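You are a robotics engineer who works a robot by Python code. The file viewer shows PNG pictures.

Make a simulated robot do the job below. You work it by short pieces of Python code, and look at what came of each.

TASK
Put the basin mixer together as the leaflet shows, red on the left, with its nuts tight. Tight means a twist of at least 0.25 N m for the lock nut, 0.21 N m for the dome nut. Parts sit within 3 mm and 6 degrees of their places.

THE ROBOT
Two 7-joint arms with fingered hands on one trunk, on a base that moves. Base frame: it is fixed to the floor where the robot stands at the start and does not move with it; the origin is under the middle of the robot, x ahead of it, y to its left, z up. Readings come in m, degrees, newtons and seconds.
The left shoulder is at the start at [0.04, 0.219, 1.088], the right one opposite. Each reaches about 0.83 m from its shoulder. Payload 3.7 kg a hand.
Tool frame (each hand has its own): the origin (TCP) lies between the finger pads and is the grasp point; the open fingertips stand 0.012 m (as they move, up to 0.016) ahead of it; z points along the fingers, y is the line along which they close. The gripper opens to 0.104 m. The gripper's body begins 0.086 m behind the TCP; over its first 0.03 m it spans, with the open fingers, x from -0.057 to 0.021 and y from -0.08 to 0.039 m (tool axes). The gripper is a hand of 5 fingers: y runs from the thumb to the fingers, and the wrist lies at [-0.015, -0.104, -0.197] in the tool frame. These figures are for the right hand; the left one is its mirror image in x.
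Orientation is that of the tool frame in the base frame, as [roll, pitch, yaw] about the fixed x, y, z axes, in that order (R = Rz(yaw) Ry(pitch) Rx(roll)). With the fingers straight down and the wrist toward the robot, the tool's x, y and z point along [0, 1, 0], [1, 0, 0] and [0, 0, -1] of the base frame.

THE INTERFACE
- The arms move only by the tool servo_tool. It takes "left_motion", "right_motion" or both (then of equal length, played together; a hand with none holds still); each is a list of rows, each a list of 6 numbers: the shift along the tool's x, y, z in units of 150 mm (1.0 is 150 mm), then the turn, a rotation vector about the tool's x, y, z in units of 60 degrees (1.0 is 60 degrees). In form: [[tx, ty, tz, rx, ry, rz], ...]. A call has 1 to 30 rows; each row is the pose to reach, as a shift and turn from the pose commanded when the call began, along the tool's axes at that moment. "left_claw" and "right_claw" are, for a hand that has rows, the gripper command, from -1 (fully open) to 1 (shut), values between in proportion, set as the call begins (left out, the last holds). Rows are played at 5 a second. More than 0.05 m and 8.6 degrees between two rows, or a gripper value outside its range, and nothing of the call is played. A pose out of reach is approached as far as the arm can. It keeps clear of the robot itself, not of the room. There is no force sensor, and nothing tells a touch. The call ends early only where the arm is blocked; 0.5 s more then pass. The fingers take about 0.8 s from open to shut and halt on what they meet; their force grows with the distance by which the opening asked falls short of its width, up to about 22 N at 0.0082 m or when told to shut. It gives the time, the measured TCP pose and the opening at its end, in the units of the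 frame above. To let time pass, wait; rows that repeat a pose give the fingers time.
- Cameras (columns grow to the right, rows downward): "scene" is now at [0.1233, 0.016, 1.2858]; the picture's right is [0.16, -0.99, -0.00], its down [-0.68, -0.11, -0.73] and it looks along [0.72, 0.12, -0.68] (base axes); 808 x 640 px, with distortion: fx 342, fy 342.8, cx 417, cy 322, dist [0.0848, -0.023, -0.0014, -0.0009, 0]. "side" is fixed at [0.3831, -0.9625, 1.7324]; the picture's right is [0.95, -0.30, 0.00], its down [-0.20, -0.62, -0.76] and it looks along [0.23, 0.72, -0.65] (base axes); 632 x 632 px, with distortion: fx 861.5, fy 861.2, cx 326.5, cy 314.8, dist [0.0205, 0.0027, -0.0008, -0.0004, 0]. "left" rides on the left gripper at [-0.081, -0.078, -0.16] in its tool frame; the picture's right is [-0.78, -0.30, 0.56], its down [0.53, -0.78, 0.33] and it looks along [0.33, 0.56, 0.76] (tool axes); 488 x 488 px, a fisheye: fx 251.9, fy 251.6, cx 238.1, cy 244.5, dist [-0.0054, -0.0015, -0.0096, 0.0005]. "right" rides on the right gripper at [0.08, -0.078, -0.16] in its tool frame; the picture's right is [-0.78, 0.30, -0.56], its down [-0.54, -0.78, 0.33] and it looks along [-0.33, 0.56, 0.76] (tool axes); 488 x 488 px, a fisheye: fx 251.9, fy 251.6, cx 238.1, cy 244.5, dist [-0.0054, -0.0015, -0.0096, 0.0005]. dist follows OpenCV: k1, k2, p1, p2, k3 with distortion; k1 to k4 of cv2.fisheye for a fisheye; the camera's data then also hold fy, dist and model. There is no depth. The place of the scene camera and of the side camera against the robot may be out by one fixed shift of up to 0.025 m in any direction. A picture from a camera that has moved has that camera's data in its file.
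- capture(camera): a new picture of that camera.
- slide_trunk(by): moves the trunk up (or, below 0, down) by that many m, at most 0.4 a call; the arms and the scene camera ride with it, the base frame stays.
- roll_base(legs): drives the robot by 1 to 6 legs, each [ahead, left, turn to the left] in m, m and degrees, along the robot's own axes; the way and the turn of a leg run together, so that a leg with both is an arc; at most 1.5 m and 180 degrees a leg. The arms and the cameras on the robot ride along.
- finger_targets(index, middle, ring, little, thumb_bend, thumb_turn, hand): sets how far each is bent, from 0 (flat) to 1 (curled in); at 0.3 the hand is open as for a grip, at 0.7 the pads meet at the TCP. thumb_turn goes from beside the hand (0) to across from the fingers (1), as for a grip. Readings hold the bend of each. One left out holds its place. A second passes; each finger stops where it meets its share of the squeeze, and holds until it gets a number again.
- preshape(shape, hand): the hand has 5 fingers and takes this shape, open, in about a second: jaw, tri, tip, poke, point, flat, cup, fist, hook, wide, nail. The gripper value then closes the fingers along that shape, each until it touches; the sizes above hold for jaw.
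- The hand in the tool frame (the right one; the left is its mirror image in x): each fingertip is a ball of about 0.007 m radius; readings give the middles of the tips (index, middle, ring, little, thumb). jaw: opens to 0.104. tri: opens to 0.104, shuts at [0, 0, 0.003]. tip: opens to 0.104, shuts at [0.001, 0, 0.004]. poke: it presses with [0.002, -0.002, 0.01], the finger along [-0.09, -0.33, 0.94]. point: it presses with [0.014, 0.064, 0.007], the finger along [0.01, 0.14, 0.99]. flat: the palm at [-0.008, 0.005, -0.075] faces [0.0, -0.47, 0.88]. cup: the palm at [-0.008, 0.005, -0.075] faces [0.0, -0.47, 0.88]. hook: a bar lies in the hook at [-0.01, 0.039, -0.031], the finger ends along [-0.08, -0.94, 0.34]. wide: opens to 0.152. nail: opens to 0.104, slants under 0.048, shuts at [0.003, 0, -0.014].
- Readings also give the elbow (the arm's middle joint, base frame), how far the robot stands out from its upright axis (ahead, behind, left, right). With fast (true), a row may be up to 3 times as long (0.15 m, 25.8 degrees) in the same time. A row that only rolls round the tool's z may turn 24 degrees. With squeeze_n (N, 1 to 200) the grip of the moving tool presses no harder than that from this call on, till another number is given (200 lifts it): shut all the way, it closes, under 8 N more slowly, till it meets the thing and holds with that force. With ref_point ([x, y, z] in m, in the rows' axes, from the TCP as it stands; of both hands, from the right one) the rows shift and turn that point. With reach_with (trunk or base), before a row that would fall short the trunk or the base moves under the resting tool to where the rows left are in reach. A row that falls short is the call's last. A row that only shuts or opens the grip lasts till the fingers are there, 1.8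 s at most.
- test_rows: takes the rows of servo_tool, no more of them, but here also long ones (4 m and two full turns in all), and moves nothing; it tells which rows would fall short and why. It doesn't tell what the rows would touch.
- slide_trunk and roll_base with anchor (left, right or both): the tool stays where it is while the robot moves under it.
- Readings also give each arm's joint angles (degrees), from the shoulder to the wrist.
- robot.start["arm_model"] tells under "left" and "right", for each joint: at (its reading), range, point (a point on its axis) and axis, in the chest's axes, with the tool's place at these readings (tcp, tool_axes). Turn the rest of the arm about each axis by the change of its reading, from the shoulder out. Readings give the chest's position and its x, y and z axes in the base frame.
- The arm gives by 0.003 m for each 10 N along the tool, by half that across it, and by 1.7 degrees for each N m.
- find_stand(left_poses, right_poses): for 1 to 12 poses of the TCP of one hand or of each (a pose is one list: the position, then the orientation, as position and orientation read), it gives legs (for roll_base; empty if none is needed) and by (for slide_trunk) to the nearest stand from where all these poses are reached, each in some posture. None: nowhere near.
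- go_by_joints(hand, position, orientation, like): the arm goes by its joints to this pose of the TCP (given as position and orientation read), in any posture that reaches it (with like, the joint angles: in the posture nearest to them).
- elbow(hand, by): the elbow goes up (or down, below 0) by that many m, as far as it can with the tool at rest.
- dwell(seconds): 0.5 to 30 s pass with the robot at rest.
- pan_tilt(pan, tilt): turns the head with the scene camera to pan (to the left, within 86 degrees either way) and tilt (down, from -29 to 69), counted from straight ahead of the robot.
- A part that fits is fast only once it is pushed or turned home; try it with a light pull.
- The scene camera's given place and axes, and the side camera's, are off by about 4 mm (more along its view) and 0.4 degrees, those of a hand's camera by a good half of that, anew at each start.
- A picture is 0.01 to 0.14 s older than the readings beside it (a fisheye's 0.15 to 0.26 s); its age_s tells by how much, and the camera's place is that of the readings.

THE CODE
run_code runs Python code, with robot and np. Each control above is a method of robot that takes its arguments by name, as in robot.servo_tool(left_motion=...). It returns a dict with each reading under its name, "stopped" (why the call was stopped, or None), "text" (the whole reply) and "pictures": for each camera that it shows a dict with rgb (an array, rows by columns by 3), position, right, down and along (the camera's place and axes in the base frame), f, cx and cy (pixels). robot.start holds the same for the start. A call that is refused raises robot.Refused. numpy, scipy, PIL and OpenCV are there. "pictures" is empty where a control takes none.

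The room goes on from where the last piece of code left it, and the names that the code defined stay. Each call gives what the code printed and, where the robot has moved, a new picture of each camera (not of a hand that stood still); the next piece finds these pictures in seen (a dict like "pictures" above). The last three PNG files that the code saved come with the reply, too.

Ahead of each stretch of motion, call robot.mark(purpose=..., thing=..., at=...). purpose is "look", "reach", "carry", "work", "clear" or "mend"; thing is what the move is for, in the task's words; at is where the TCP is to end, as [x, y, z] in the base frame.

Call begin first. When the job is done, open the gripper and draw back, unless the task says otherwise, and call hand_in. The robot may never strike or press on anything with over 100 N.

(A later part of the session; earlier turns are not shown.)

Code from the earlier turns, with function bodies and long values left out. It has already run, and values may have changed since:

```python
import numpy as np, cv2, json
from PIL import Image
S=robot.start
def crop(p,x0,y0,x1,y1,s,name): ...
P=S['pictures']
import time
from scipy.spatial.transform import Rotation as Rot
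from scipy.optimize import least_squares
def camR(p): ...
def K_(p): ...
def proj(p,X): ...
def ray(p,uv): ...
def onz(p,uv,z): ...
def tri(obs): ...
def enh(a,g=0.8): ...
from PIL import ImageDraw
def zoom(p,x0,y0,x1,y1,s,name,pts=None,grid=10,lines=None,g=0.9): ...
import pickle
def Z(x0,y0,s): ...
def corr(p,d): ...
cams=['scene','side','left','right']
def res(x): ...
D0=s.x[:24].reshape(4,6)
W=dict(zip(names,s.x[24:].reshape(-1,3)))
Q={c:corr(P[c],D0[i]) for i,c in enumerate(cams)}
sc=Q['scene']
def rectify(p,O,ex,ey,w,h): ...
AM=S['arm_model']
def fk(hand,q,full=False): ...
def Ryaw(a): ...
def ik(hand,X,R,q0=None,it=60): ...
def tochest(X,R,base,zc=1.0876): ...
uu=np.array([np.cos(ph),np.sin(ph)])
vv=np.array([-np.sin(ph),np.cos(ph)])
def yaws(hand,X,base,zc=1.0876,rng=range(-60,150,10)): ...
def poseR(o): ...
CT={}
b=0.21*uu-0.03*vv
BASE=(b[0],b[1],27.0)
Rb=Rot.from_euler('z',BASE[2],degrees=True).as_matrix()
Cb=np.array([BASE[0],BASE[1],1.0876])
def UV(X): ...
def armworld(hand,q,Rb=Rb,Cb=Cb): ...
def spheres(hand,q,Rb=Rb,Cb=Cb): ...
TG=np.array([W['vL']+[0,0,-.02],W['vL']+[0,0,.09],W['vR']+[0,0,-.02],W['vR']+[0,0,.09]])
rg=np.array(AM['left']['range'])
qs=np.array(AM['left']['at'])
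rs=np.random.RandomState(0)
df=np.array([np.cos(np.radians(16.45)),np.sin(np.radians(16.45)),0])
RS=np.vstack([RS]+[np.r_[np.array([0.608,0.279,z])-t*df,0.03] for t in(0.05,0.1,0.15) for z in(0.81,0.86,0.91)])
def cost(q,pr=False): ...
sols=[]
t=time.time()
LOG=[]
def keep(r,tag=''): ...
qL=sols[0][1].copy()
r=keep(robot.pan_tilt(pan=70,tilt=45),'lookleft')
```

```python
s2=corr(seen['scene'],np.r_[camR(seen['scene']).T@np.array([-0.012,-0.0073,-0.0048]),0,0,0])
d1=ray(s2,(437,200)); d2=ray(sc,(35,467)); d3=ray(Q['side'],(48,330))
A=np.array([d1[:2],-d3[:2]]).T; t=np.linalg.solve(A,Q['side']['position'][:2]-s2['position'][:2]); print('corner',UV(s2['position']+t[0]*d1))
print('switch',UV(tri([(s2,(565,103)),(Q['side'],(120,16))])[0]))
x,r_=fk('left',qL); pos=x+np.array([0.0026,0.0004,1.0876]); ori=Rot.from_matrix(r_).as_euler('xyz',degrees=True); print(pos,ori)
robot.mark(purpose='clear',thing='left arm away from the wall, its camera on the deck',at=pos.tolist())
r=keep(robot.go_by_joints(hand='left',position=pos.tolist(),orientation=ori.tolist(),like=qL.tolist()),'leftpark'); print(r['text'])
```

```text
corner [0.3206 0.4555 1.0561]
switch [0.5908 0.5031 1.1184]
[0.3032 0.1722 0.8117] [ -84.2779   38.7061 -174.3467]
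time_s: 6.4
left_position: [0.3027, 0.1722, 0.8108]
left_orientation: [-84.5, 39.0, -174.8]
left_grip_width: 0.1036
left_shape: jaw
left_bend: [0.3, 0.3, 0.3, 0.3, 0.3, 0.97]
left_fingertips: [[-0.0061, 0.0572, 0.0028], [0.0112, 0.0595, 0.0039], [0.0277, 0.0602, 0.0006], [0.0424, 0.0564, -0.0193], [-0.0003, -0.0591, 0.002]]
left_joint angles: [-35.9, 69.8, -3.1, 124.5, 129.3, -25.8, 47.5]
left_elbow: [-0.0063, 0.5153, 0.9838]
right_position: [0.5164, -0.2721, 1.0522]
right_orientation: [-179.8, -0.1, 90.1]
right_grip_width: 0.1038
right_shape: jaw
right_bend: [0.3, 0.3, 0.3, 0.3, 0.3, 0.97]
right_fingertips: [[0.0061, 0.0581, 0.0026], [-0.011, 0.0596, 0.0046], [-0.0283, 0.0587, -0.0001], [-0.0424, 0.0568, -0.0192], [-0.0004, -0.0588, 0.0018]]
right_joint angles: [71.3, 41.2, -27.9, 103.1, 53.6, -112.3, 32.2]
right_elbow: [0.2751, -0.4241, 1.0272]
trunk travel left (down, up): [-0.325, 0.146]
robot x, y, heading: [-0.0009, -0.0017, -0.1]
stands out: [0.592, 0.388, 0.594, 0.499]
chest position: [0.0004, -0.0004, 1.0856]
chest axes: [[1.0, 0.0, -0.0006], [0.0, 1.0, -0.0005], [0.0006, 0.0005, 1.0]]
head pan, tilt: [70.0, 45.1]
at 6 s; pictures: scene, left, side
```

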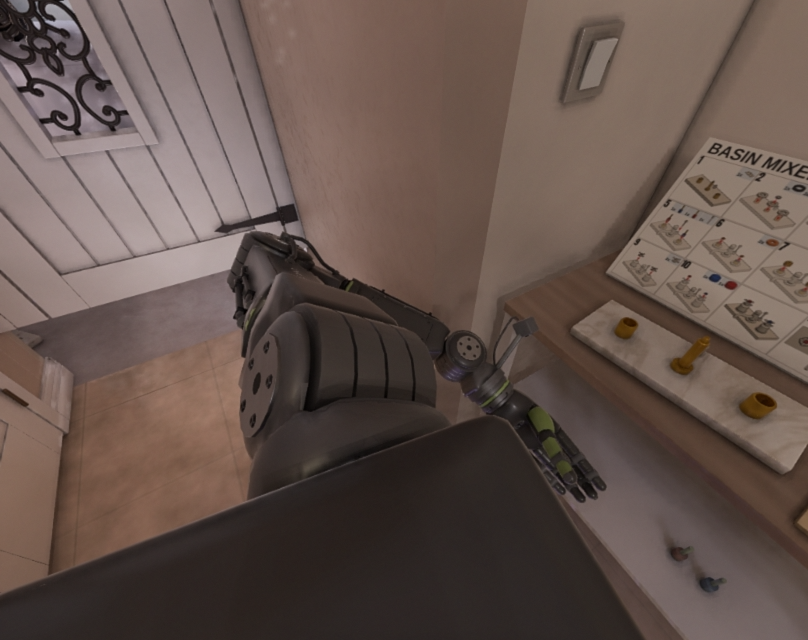

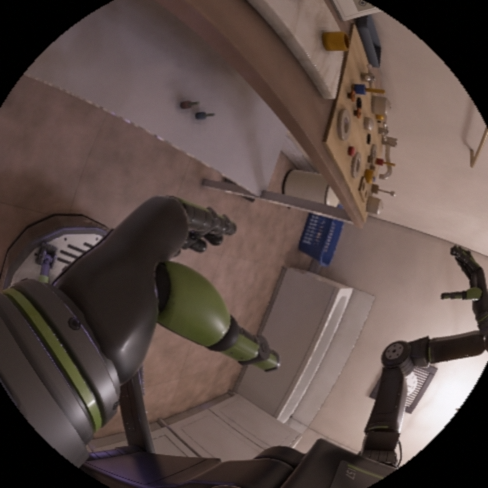

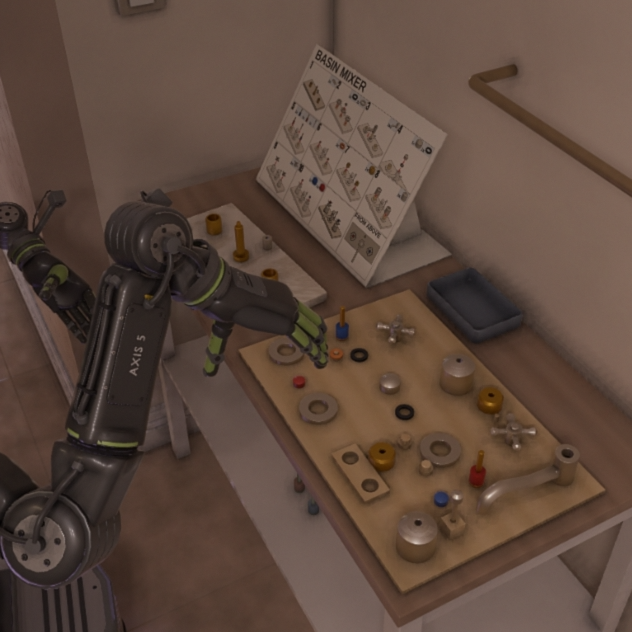

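```python
s2=corr(seen['scene'],np.r_[camR(seen['scene']).T@np.array([-0.012,-0.0073,-0.0048]),0,0,0])
d1=ray(s2,(494,195)); d3=ray(Q['side'],(78,100))
A=np.array([d1[:2],-d3[:2]]).T; t=np.linalg.solve(A,Q['side']['position'][:2]-s2['position'][:2]); cor=UV(s2['position']+t[0]*d1); print('corner',cor)
qL=np.array(r['left_joint angles'])
th=np.radians(27); M=np.array([[np.sin(th),-(1-np.cos(th))],[1-np.cos(th),np.sin(th)]])/th
al=np.linalg.solve(M,np.array(BASE[:2])); print(al)
mn=1
for f in np.linspace(0.1,1,10):
    t_=th*f; p=np.array([[np.sin(t_),-(1-np.cos(t_))],[1-np.cos(t_),np.sin(t_)]])/th@al
    sp=spheres('left',qL,Rot.from_euler('z',t_).as_matrix(),np.r_[p,1.0876]); U=UV(sp[:,:3])
    wall=np.hypot(np.maximum(min(cor[0],0.34)-U[:,0],0),np.maximum(0.49-U[:,1],0))-sp[:,3]; mn=min(mn,wall.min())
print('min wall clearance',mn)
if mn>0.025:
    robot.mark(purpose='reach',thing='stand before the deck and the parts',at=[0.795,0.0,1.05])
    keep(robot.pan_tilt(pan=-15,tilt=52))
    r=keep(robot.roll_base(legs=[[float(al[0]),float(al[1]),27.0]]),'drive'); print(r['text'])
```

```text
corner [0.4923 0.5269 0.9913]
[ 0.2104 -0.0395]
min wall clearance 0.04074663372932057
time_s: 10.6
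left_position: [0.4008, 0.3012, 0.8116]
left_orientation: [-84.1, 38.6, -147.5]
left_grip_width: 0.1036
left_shape: jaw
left_bend: [0.3, 0.3, 0.3, 0.3, 0.3, 0.97]
left_fingertips: [[-0.0061, 0.0572, 0.0028], [0.0112, 0.0595, 0.0039], [0.0277, 0.0602, 0.0006], [0.0424, 0.0564, -0.0193], [-0.0003, -0.0591, 0.002]]
left_joint angles: [-35.6, 69.7, -3.3, 124.4, 129.5, -26.1, 47.7]
left_elbow: [-0.0344, 0.4663, 0.9831]
right_position: [0.7942, 0.0036, 1.0503]
right_orientation: [-179.8, 0.0, 117.1]
right_grip_width: 0.1036
right_shape: jaw
right_bend: [0.3, 0.3, 0.3, 0.3, 0.3, 0.97]
right_fingertips: [[0.0061, 0.0581, 0.0026], [-0.011, 0.0596, 0.0046], [-0.0283, 0.0587, -0.0001], [-0.0424, 0.0568, -0.0192], [-0.0004, -0.0588, 0.0018]]
right_joint angles: [71.3, 41.2, -27.9, 103.0, 53.6, -112.3, 32.1]
right_elbow: [0.6476, -0.2352, 1.0272]
trunk travel left (down, up): [-0.324, 0.148]
robot x, y, heading: [0.2091, 0.0117, 27.1]
stands out: [0.593, 0.387, 0.593, 0.499]
chest position: [0.2121, 0.0117, 1.0857]
chest axes: [[0.8898, 0.4563, -0.0012], [-0.4563, 0.8898, -0.0003], [0.0009, 0.0009, 1.0]]
head pan, tilt: [-15.0, 52.1]
at 11 s; pictures: scene, right, left, side
```

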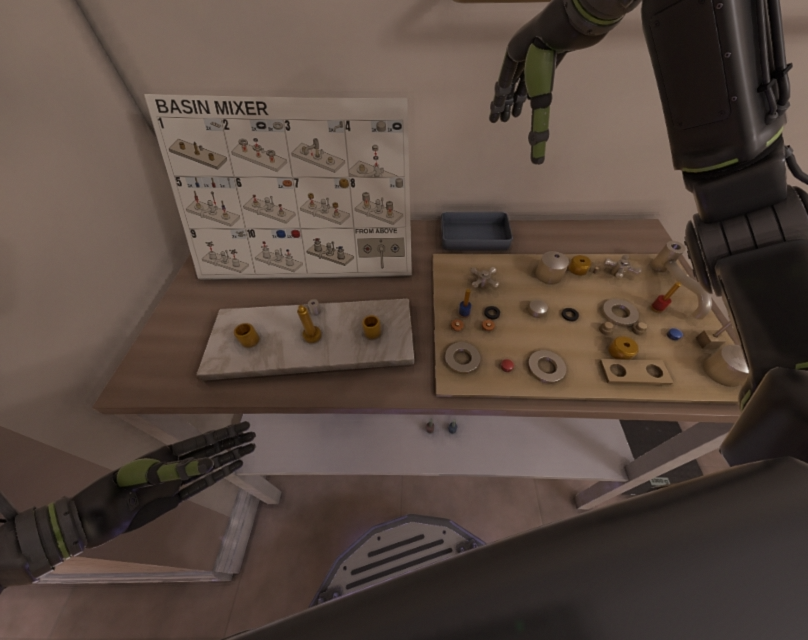

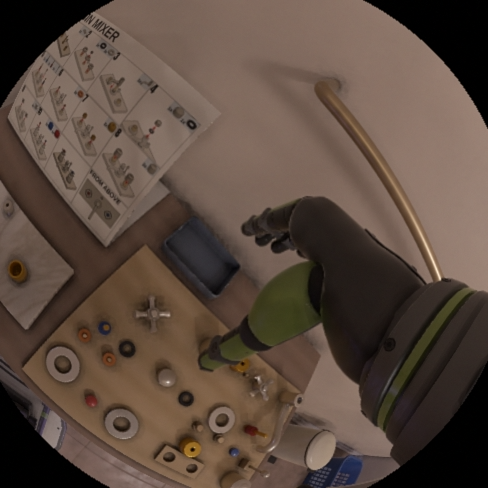

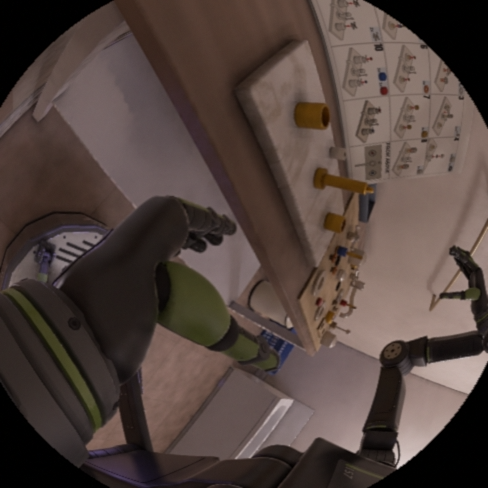

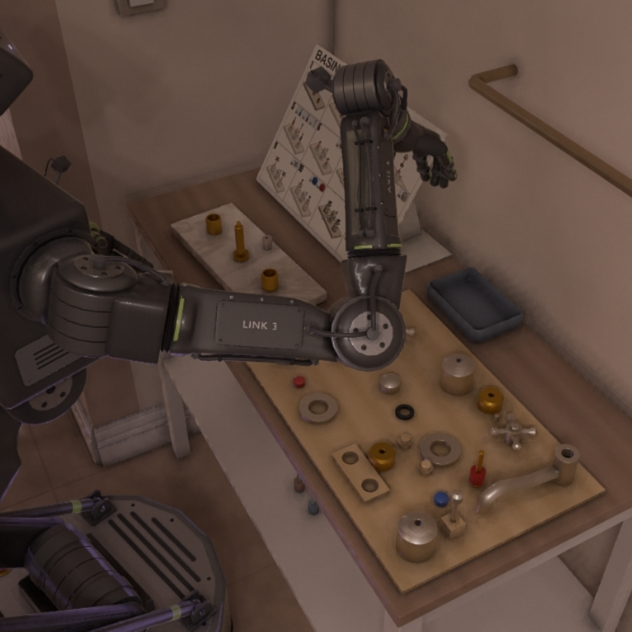

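```python
P1=dict(seen); R1=r
pickle.dump((P1,R1),open('p1.pkl','wb'))
zoom(P1['scene'],140,88,420,285,5.5,'a.png',grid=0,g=1.3)
def view(p,X,half,name=None,n=700,up=(0,0,1),g=0.9,pts=None):
    # virtual pinhole view looking at X, upright
    o=np.asarray(p['position']); a=np.asarray(X,float)-o; d=np.linalg.norm(a); a/=d
    rt=np.cross(a,up); rt/=np.linalg.norm(rt); dn=np.cross(a,rt)
    g_=np.linspace(-half,half,n); gx,gy=np.meshgrid(g_,g_)
    uv=proj(p,np.asarray(X)+gx[...,None]*rt+gy[...,None]*dn).astype(np.float32)
    im=Image.fromarray(enh(cv2.remap(p['rgb'],uv[...,0],uv[...,1],cv2.INTER_CUBIC),g))
    if pts is not None:
        dr=ImageDraw.Draw(im); V=np.asarray(pts).reshape(-1,3)-o; s=d/(V@a)
        for x,y in zip((V@rt*s/half+1)/2*(n-1),(V@dn*s/half+1)/2*(n-1)): dr.ellipse([x-1,y-1,x+1,y+1],fill=(0,255,0))
    if name: im.save(name)
    return im
view(P1['left'],[0.6,0.3,0.82],0.15,'b.png',1100)
zoom(P1['right'],10,230,320,488,4.5,'c.png',grid=20)
```

```text
at 11 s; pictures: a.png, b.png, c.png
```

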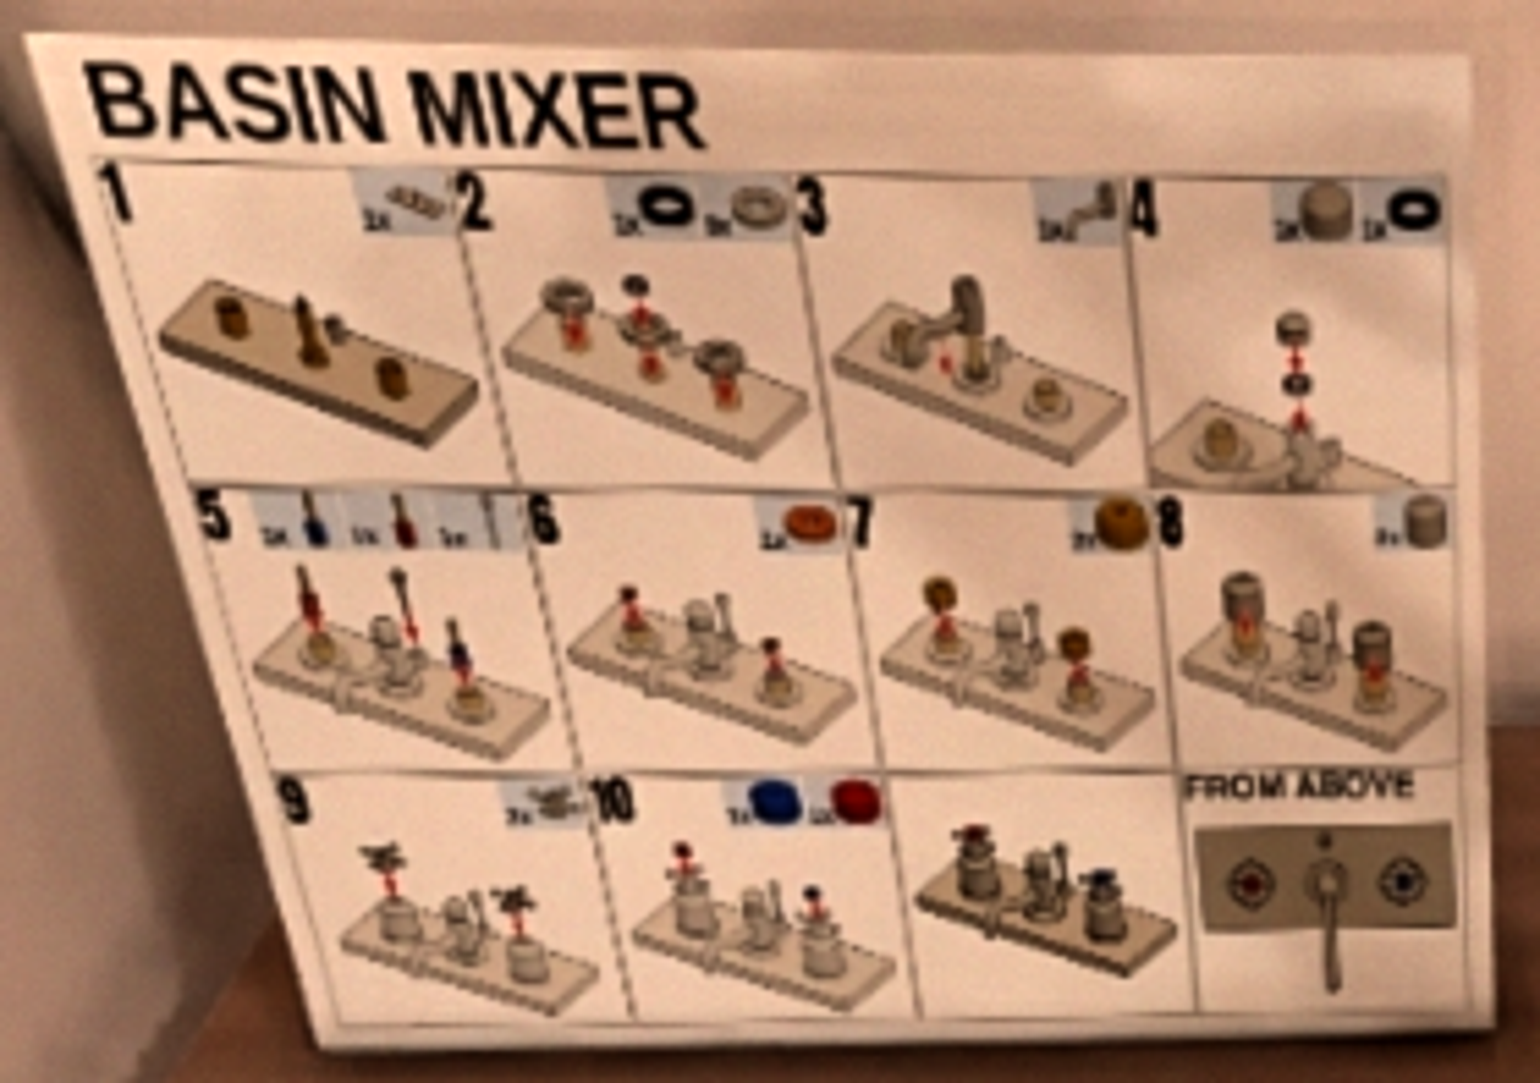

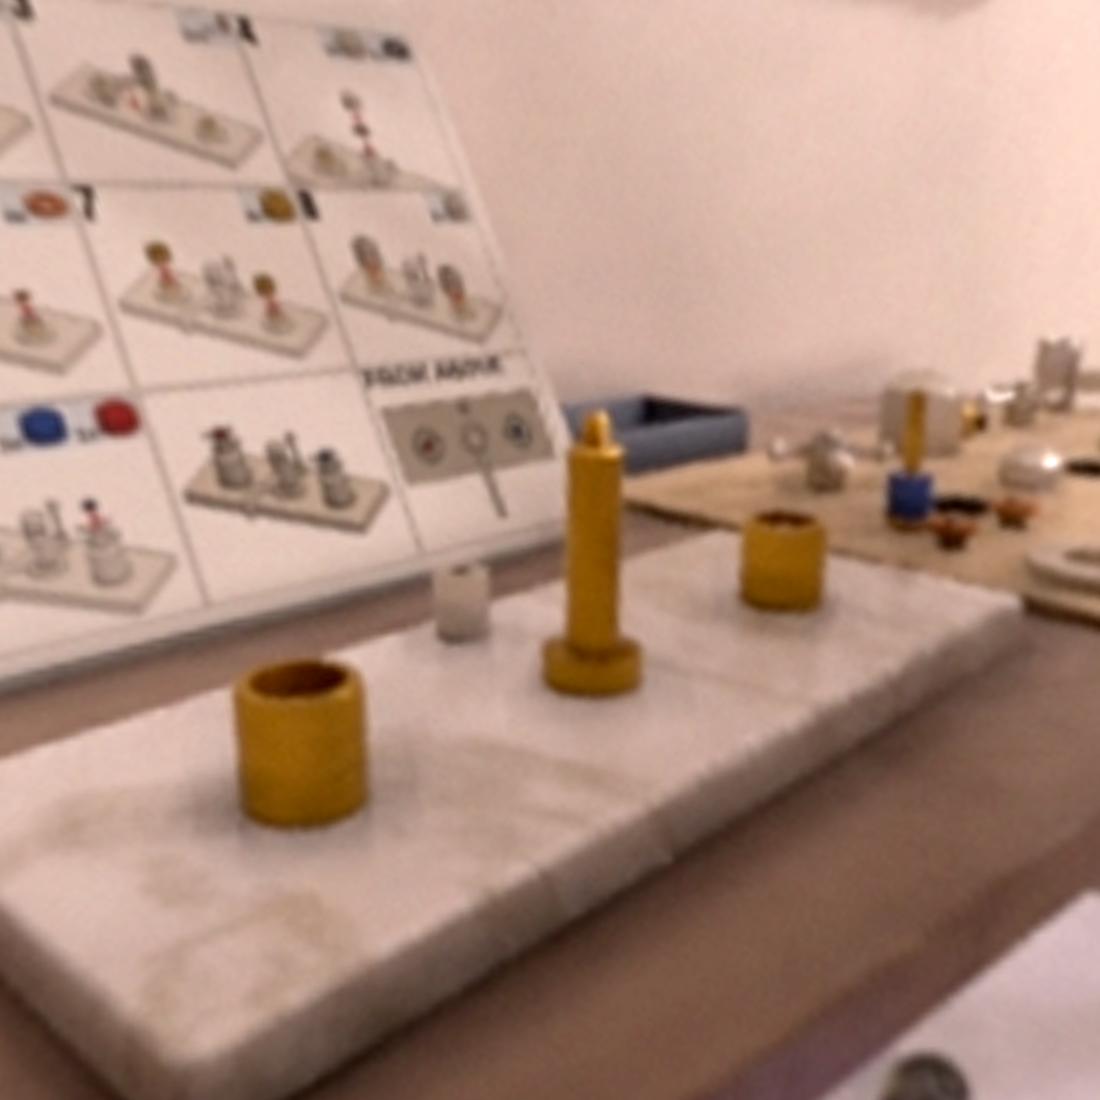

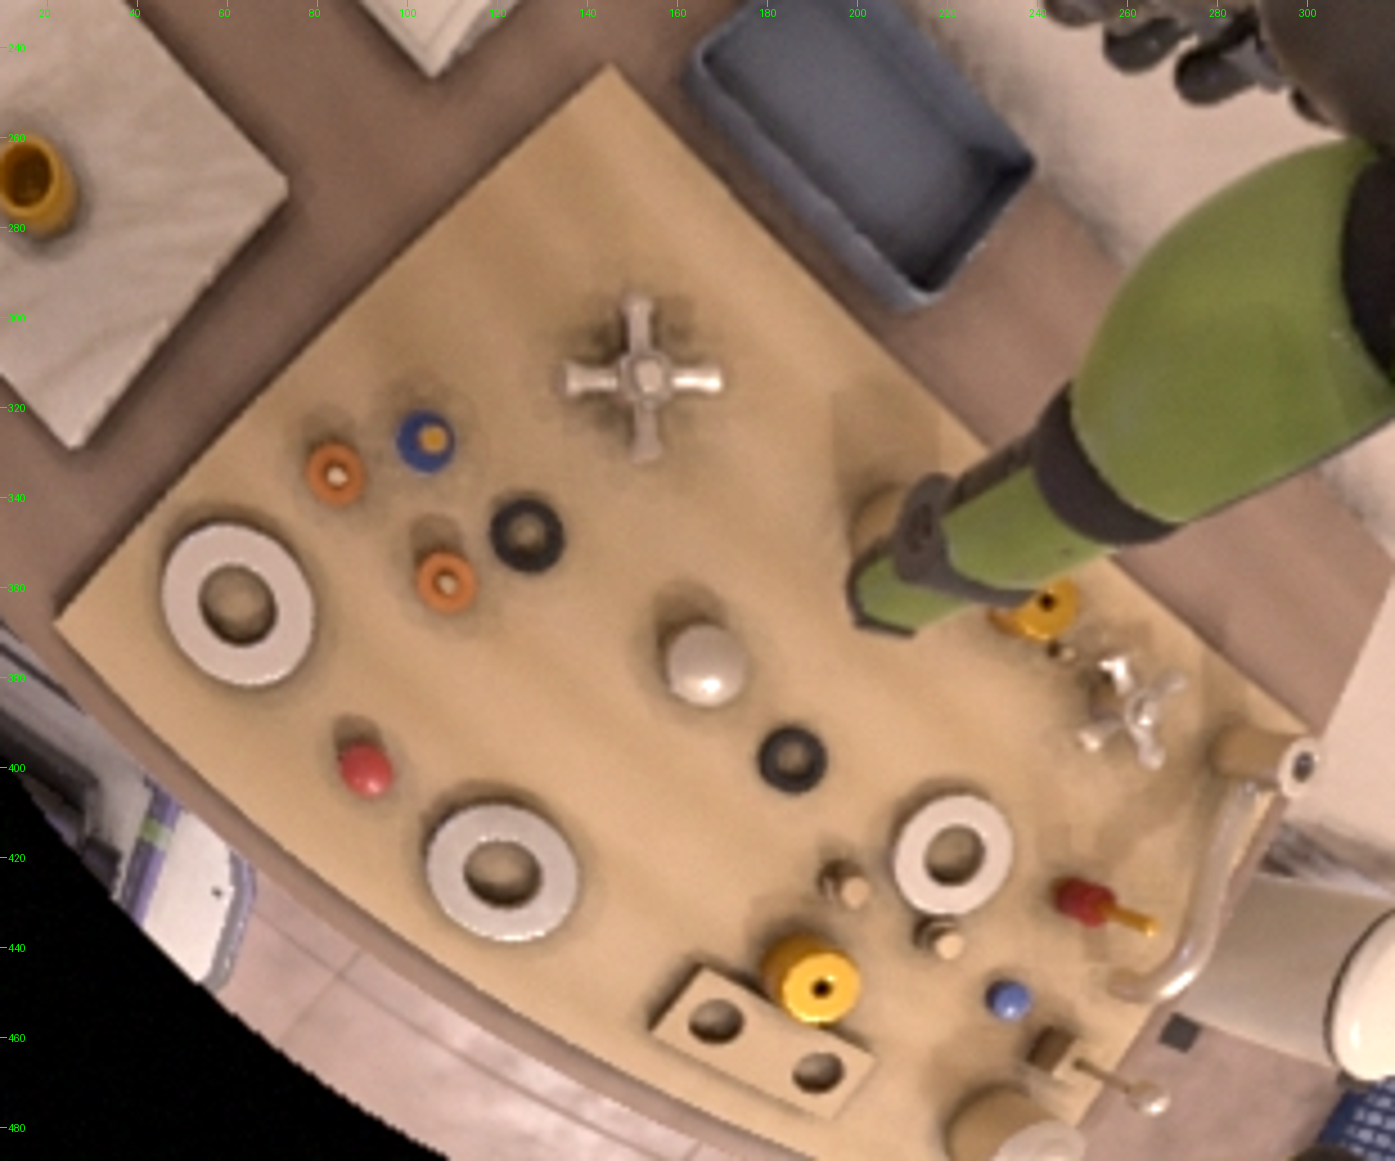

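```python
lib=r'''
from scipy.ndimage import map_coordinates, gaussian_filter
from matplotlib.path import Path as MPath
'''
try:
    exec(lib); print('mpl ok')
except Exception as e: print(e)
from scipy.ndimage import map_coordinates, gaussian_filter
def inpoly(poly,r,z):
    ins=np.zeros(r.shape,bool); n=len(poly)
    for i in range(n):
        (r0,z0),(r1,z1)=poly[i],poly[(i+1)%n]
        if z0==z1: continue
        ins^=((z0>z)!=(z1>z))&(r<(r1-r0)*(z-z0)/(z1-z0)+r0)
    return ins
# profiles in mm: list of (r,z,rimflag), counter-clockwise (outside going up)
def torus(d):
    a=np.radians(np.arange(-90,270,30)); return [(d['R']+d['a']*np.cos(t),d['a']*(1+np.sin(t)),0) for t in a]
SH={
'valve':(lambda d:[(0,0,0),(d['r'],0,1),(d['r'],d['h']-d['c'],0),(d['r']-d['c'],d['h'],1),(d['ri'],d['h'],1),(d['ri'],5,0),(0,5,0)],dict(r=14.3,h=31,c=1.5,ri=10.5)),
'post':(lambda d:[(0,0,0),(d['rc'],0,1),(d['rc'],d['hc'],1),(d['r'],d['hc'],0),(d['r'],d['h']-1.5,0),(d['r']-1.5,d['h'],0),(d['rs'],d['h'],0),(d['rs'],d['H']-2,0),(d['rs']-2,d['H'],1),(0,d['H'],0)],dict(rc=14,hc=9,r=7.5,h=68,rs=4,H=80)),
'guide':(lambda d:[(0,0,0),(d['r'],0,1),(d['r'],d['h'],1),(d['ri'],d['h'],1),(d['ri'],3,0),(0,3,0)],dict(r=8.5,h=22,ri=3)),
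'flange':(lambda d:[(d['ri'],0,1),(d['r'],0,1),(d['r'],d['h']-1,0),(d['r']-1,d['h'],1),(d['ri'],d['h'],1)],dict(r=30,h=8,ri=15.3)),
'oring':(lambda d:[(d['ri'],0.7,1),(d['r'],0.7,1),(d['r'],d['h']-0.7,1),(d['ri'],d['h']-0.7,1)],dict(r=13.5,ri=8,h=5)),
'washer':(lambda d:[(d['ri'],0,0),(d['r'],0,1),(d['r'],d['h'],1),(d['ri'],d['h'],0)],dict(r=10.5,ri=4,h=4)),
'cart':(lambda d:[(0,0,0),(d['r']-1,0,0),(d['r']-1,d['h0'],0),(d['r'],d['h0'],1),(d['r'],d['h'],1),(d['rs'],d['h'],0),(d['rs'],d['H']-1,0),(d['rs']-1,d['H'],1),(0,d['H'],0)],dict(r=9.7,h0=4,h=25,rs=3.6,H=65)),
'nut':(lambda d:[(0,0,0),(d['r'],0,1),(d['r'],d['h']-1.5,0),(d['r']-1.5,d['h'],1),(d['ri'],d['h'],1),(d['ri'],3,0),(0,3,0)],dict(r=18.5,h=23,ri=4)),
'shroud':(lambda d:[(0,0,0),(d['r'],0,1),(d['r'],d['h'],1),(d['ri']+1,d['H'],0),(d['ri'],d['H'],1),(d['ri'],30,0),(0,30,0)],dict(r=27,h=44,H=52,ri=4.3)),
'dome':(lambda d:[(0,0,0),(d['r'],0,1),(d['r'],d['h'],0),(d['r']*.85,d['h']+.45*(d['H']-d['h']),0),(d['r']*.5,d['h']+.85*(d['H']-d['h']),0),(0,d['H'],0)],dict(r=15,h=13,H=19)),
'cap':(lambda d:[(0,0,0),(d['r'],0,1),(d['r'],d['h'],1),(d['r']*.6,d['h']+1.2,0),(0,d['h']+1.8,0)],dict(r=9.5,h=8)),
'hub':(lambda d:[(0,0,0),(d['r'],0,1),(d['r'],d['h'],1),(d['ri'],d['h'],1),(d['ri'],3,0),(0,3,0)],dict(r=14.5,h=54,ri=8)),
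}
DIM={k:dict(v[1]) for k,v in SH.items()}
def prof(sh,d=None): 
    a=np.array(SH[sh][0](d or DIM[sh]),float); a[:,:2]*=1e-3; return a
def tiltR(t): return Rot.from_rotvec([t[0],t[1],0]).as_matrix()
def samples(p,sh,pos,R=None,step=1.5,occ=()):
    R=np.eye(3) if R is None else R
    pr=prof(sh); n=len(pr); C=R.T@(np.asarray(p['position'])-pos); px=np.linalg.norm(C)/p['f']
    out=[]
    for i in range(n):
        r,z,fl=pr[i]; j=(i+1)%n; r2,z2=pr[j,:2]
        if r>0:
            m=max(12,int(2*np.pi*r/px/step)); th=np.arange(m)*2*np.pi/m
            if not fl:   # only where this vertex makes the outline
                r0,z0=pr[i-1,:2]; vr=C[0]*np.cos(th)+C[1]*np.sin(th)-r; vz=C[2]-z
                a=(z-z0)*vr-(r-r0)*vz; b=(z2-z)*vr-(r2-r)*vz; th=th[(a*b<0)&((r-r0)*(z2-z)-(z-z0)*(r2-r)>0)]
            out+=[(i,0,t,0) for t in th]
        if z2>z+1e-4 and r>0 and r2>0:
            nr,nz=z2-z,-(r2-r); c=(nr*r+nz*(z-C[2]))/(nr*np.hypot(C[0],C[1]))
            if abs(c)<1:
                m=int(np.hypot(nr,nz)*np.hypot(C[0],C[1])/np.linalg.norm(C)/px/step)
                for f in (np.arange(m)+.5)/max(m,1):
                    for sg in(1,-1): out.append((i,f,np.arctan2(C[1],C[0])+sg*np.arccos(c),1))
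    s=np.array(out); X,T=spts(s,pr)
    v=C-X; v/=np.linalg.norm(v,axis=1)[:,None]
    Y=X[:,None]+v[:,None]*np.arange(0.0008,0.09,0.0007)[None,:,None]
    hid=inpoly(pr[:,:2],np.hypot(Y[...,0],Y[...,1])+2e-5,Y[...,2]).any(1)
    for sh2,pos2 in occ:
        Xw=X@R.T+pos; vw=v@R.T; t0=((pos2[:2]-Xw[:,:2])*vw[:,:2]).sum(1)/np.maximum((vw[:,:2]**2).sum(1),1e-6)
        t=np.maximum(t0[:,None]+np.arange(-0.06,0.06,0.001)[None],0.002); Y=Xw[:,None]+vw[:,None]*t[...,None]-pos2
        hid|=inpoly(prof(sh2)[:,:2],np.hypot(Y[...,0],Y[...,1]),Y[...,2]).any(1)
    return s[~hid]
def spts(s,pr):
    i=s[:,0].astype(int); j=(i+1)%len(pr); f=s[:,1]; c,sn=np.cos(s[:,2]),np.sin(s[:,2])
    r=pr[i,0]*(1-f)+pr[j,0]*f; z=pr[i,1]*(1-f)+pr[j,1]*f; dr=pr[j,0]-pr[i,0]; dz=pr[j,1]-pr[i,1]
    T=np.where(s[:,3:4]>0,np.c_[dr*c,dr*sn,dz],np.c_[-sn,c,0*c]); T=T/np.linalg.norm(T,axis=1)[:,None]
    return np.c_[r*c,r*sn,z],T
def fimg(p):
    if '_f' not in p:
        a=p['rgb'].astype(np.float32); p['_f']=[gaussian_filter(a[...,c],0.5) for c in range(3)]
        from scipy.ndimage import spline_filter
        p['_f']=[spline_filter(x,3) for x in p['_f']]
    return p['_f']
def edges(p,uv,nrm,tan,w=2.0):
    F=fimg(p); t=np.arange(-w-.5,w+.51,.25); pro=0
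    for o in(-.6,0,.6):
        xy=uv[:,None]+nrm[:,None]*t[None,:,None]+tan[:,None]*o
        pro=pro+np.stack([map_coordinates(f,[xy[...,1],xy[...,0]],order=3,prefilter=False,mode='nearest') for f in F],-1)/3
    g=(pro[:,2:]-pro[:,:-2])/.5; lum=g.mean(-1,keepdims=True); g=np.sqrt((lum[...,0]**2)*3*.5+((g-lum)**2).sum(-1)*2.5); t=t[1:-1]
    pk=(g[:,1:-1]>g[:,:-2])&(g[:,1:-1]>=g[:,2:]); sc_=np.where(pk,g[:,1:-1]*np.exp(-.5*(t[1:-1]/w)**2),0)
    k=sc_.argmax(1)+1; a=np.arange(len(k)); y0,y1,y2=g[a,k-1],g[a,k],g[a,k+1]
    off=t[k]+.25*.5*(y0-y2)/np.minimum(y0-2*y1+y2,-1e-6); st=np.where(sc_.max(1)>0,y1,0)
    return np.clip(off,-w-1,w+1),st
def measure(p,sh,pos,R=None,w=2.0,occ=(),mask=None,sel=None):
    R=np.eye(3) if R is None else R
    s=samples(p,sh,pos,R,occ=occ)
    if sel is not None and len(s): s=s[sel(s,spts(s,prof(sh))[0])]
    if len(s)<4: return None
    X,T=spts(s,prof(sh)); Xw=X@R.T+pos; uv=proj(p,Xw); tan=proj(p,Xw+1e-4*T@R.T)-uv; tan/=np.linalg.norm(tan,axis=1)[:,None]+1e-12
    nrm=np.c_[-tan[:,1],tan[:,0]]; H,W_=p['rgb'].shape[:2]
    ok=(uv[:,0]>4)&(uv[:,0]<W_-5)&(uv[:,1]>4)&(uv[:,1]<H-5)&(((Xw-p['position'])@camR(p))[:,2]>0)
    if p['model']=='fisheye': ok&=np.hypot(uv[:,0]-p['cx'],uv[:,1]-p['cy'])<272
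    mask=p.get('mask') if mask is None else mask
    if mask is not None: ok&=~mask[np.clip(uv[:,1].round().astype(int),0,H-1),np.clip(uv[:,0].round().astype(int),0,W_-1)]
    if ok.sum()<4: return None
    s,Xw,uv,tan,nrm=s[ok],Xw[ok],uv[ok],tan[ok],nrm[ok]
    off,st=edges(p,uv,nrm,tan,w)
    G=np.stack([((proj(p,Xw+1e-5*e)-uv)*nrm).sum(1)/1e-5 for e in np.eye(3)],1)
    return dict(s=s,X=Xw,uv=uv,nrm=nrm,off=off,st=st,G=G)
for h,PP,RR in (('left',P,S),('left',P1,R1),('right',P,S),('right',P1,R1)):
    Rt=poseR(RR[h+'_orientation']); print(h,Rt.T@(PP[h]['position']-np.array(RR[h+'_position'])),Rot.from_matrix(Rt.T@camR(PP[h])).as_rotvec(degrees=True))
zm=0.768; zd_=0.779
OB={}
def add(n,sh,z,k=None): OB[n]=dict(sh=sh,pos=np.r_[W[k or n][:2],z])
add('vL','valve',zd_);add('vR','valve',zd_);add('post','post',zd_);add('guide','guide',zd_)
for n in('f1','f2','f3'): add(n,'flange',zm)
for n in('oA','oB'): add(n,'oring',zm)
for n in('w1','w2'): add(n,'washer',zm+.007)
for n in('cB','cR'): add(n,'cart',zm)
for n in('n1','n2'): add(n,'nut',zm)
for n in('sh1','sh2'): add(n,'shroud',zm)
for n in('capR','capB'): add(n,'cap',zm)
add('dome','dome',zm); add('sp','hub',zm)
def outline(p,names=None):
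    L=[]
    for n in names or OB:
        o=OB[n]; s=samples(p,o['sh'],o['pos'],o.get('R'),step=1.0); X=spts(s,prof(o['sh']))[0]
        L.append(proj(p,X@o.get('R',np.eye(3)).T+o['pos']))
    return L
Q1={c:corr(P1[c],D0[i]) for i,c in enumerate(cams)}
zoom(Q1['scene'],220,230,760,400,3,'a.png',lines=outline(Q1['scene']),grid=0)
zoom(Q1['left'],280,90,390,280,7,'b.png',lines=outline(Q1['left'],['vL','vR','post','guide','cB']),grid=0)
zoom(Q1['right'],0,230,320,488,4.5,'c.png',lines=outline(Q1['right']),grid=0)
```

```text
No module named 'matplotlib'
left [-0.08   -0.0759 -0.1603] [ -38.6711  -38.5523 -143.62  ]
left [-0.0801 -0.0766 -0.1611] [ -38.461   -38.685  -143.7268]
right [ 0.08   -0.0779 -0.1596] [-38.7444  38.5627 143.5673]
right [ 0.0807 -0.0796 -0.1612] [-38.614   38.484  143.5853]
at 11 s; pictures: a.png, b.png, c.png
```

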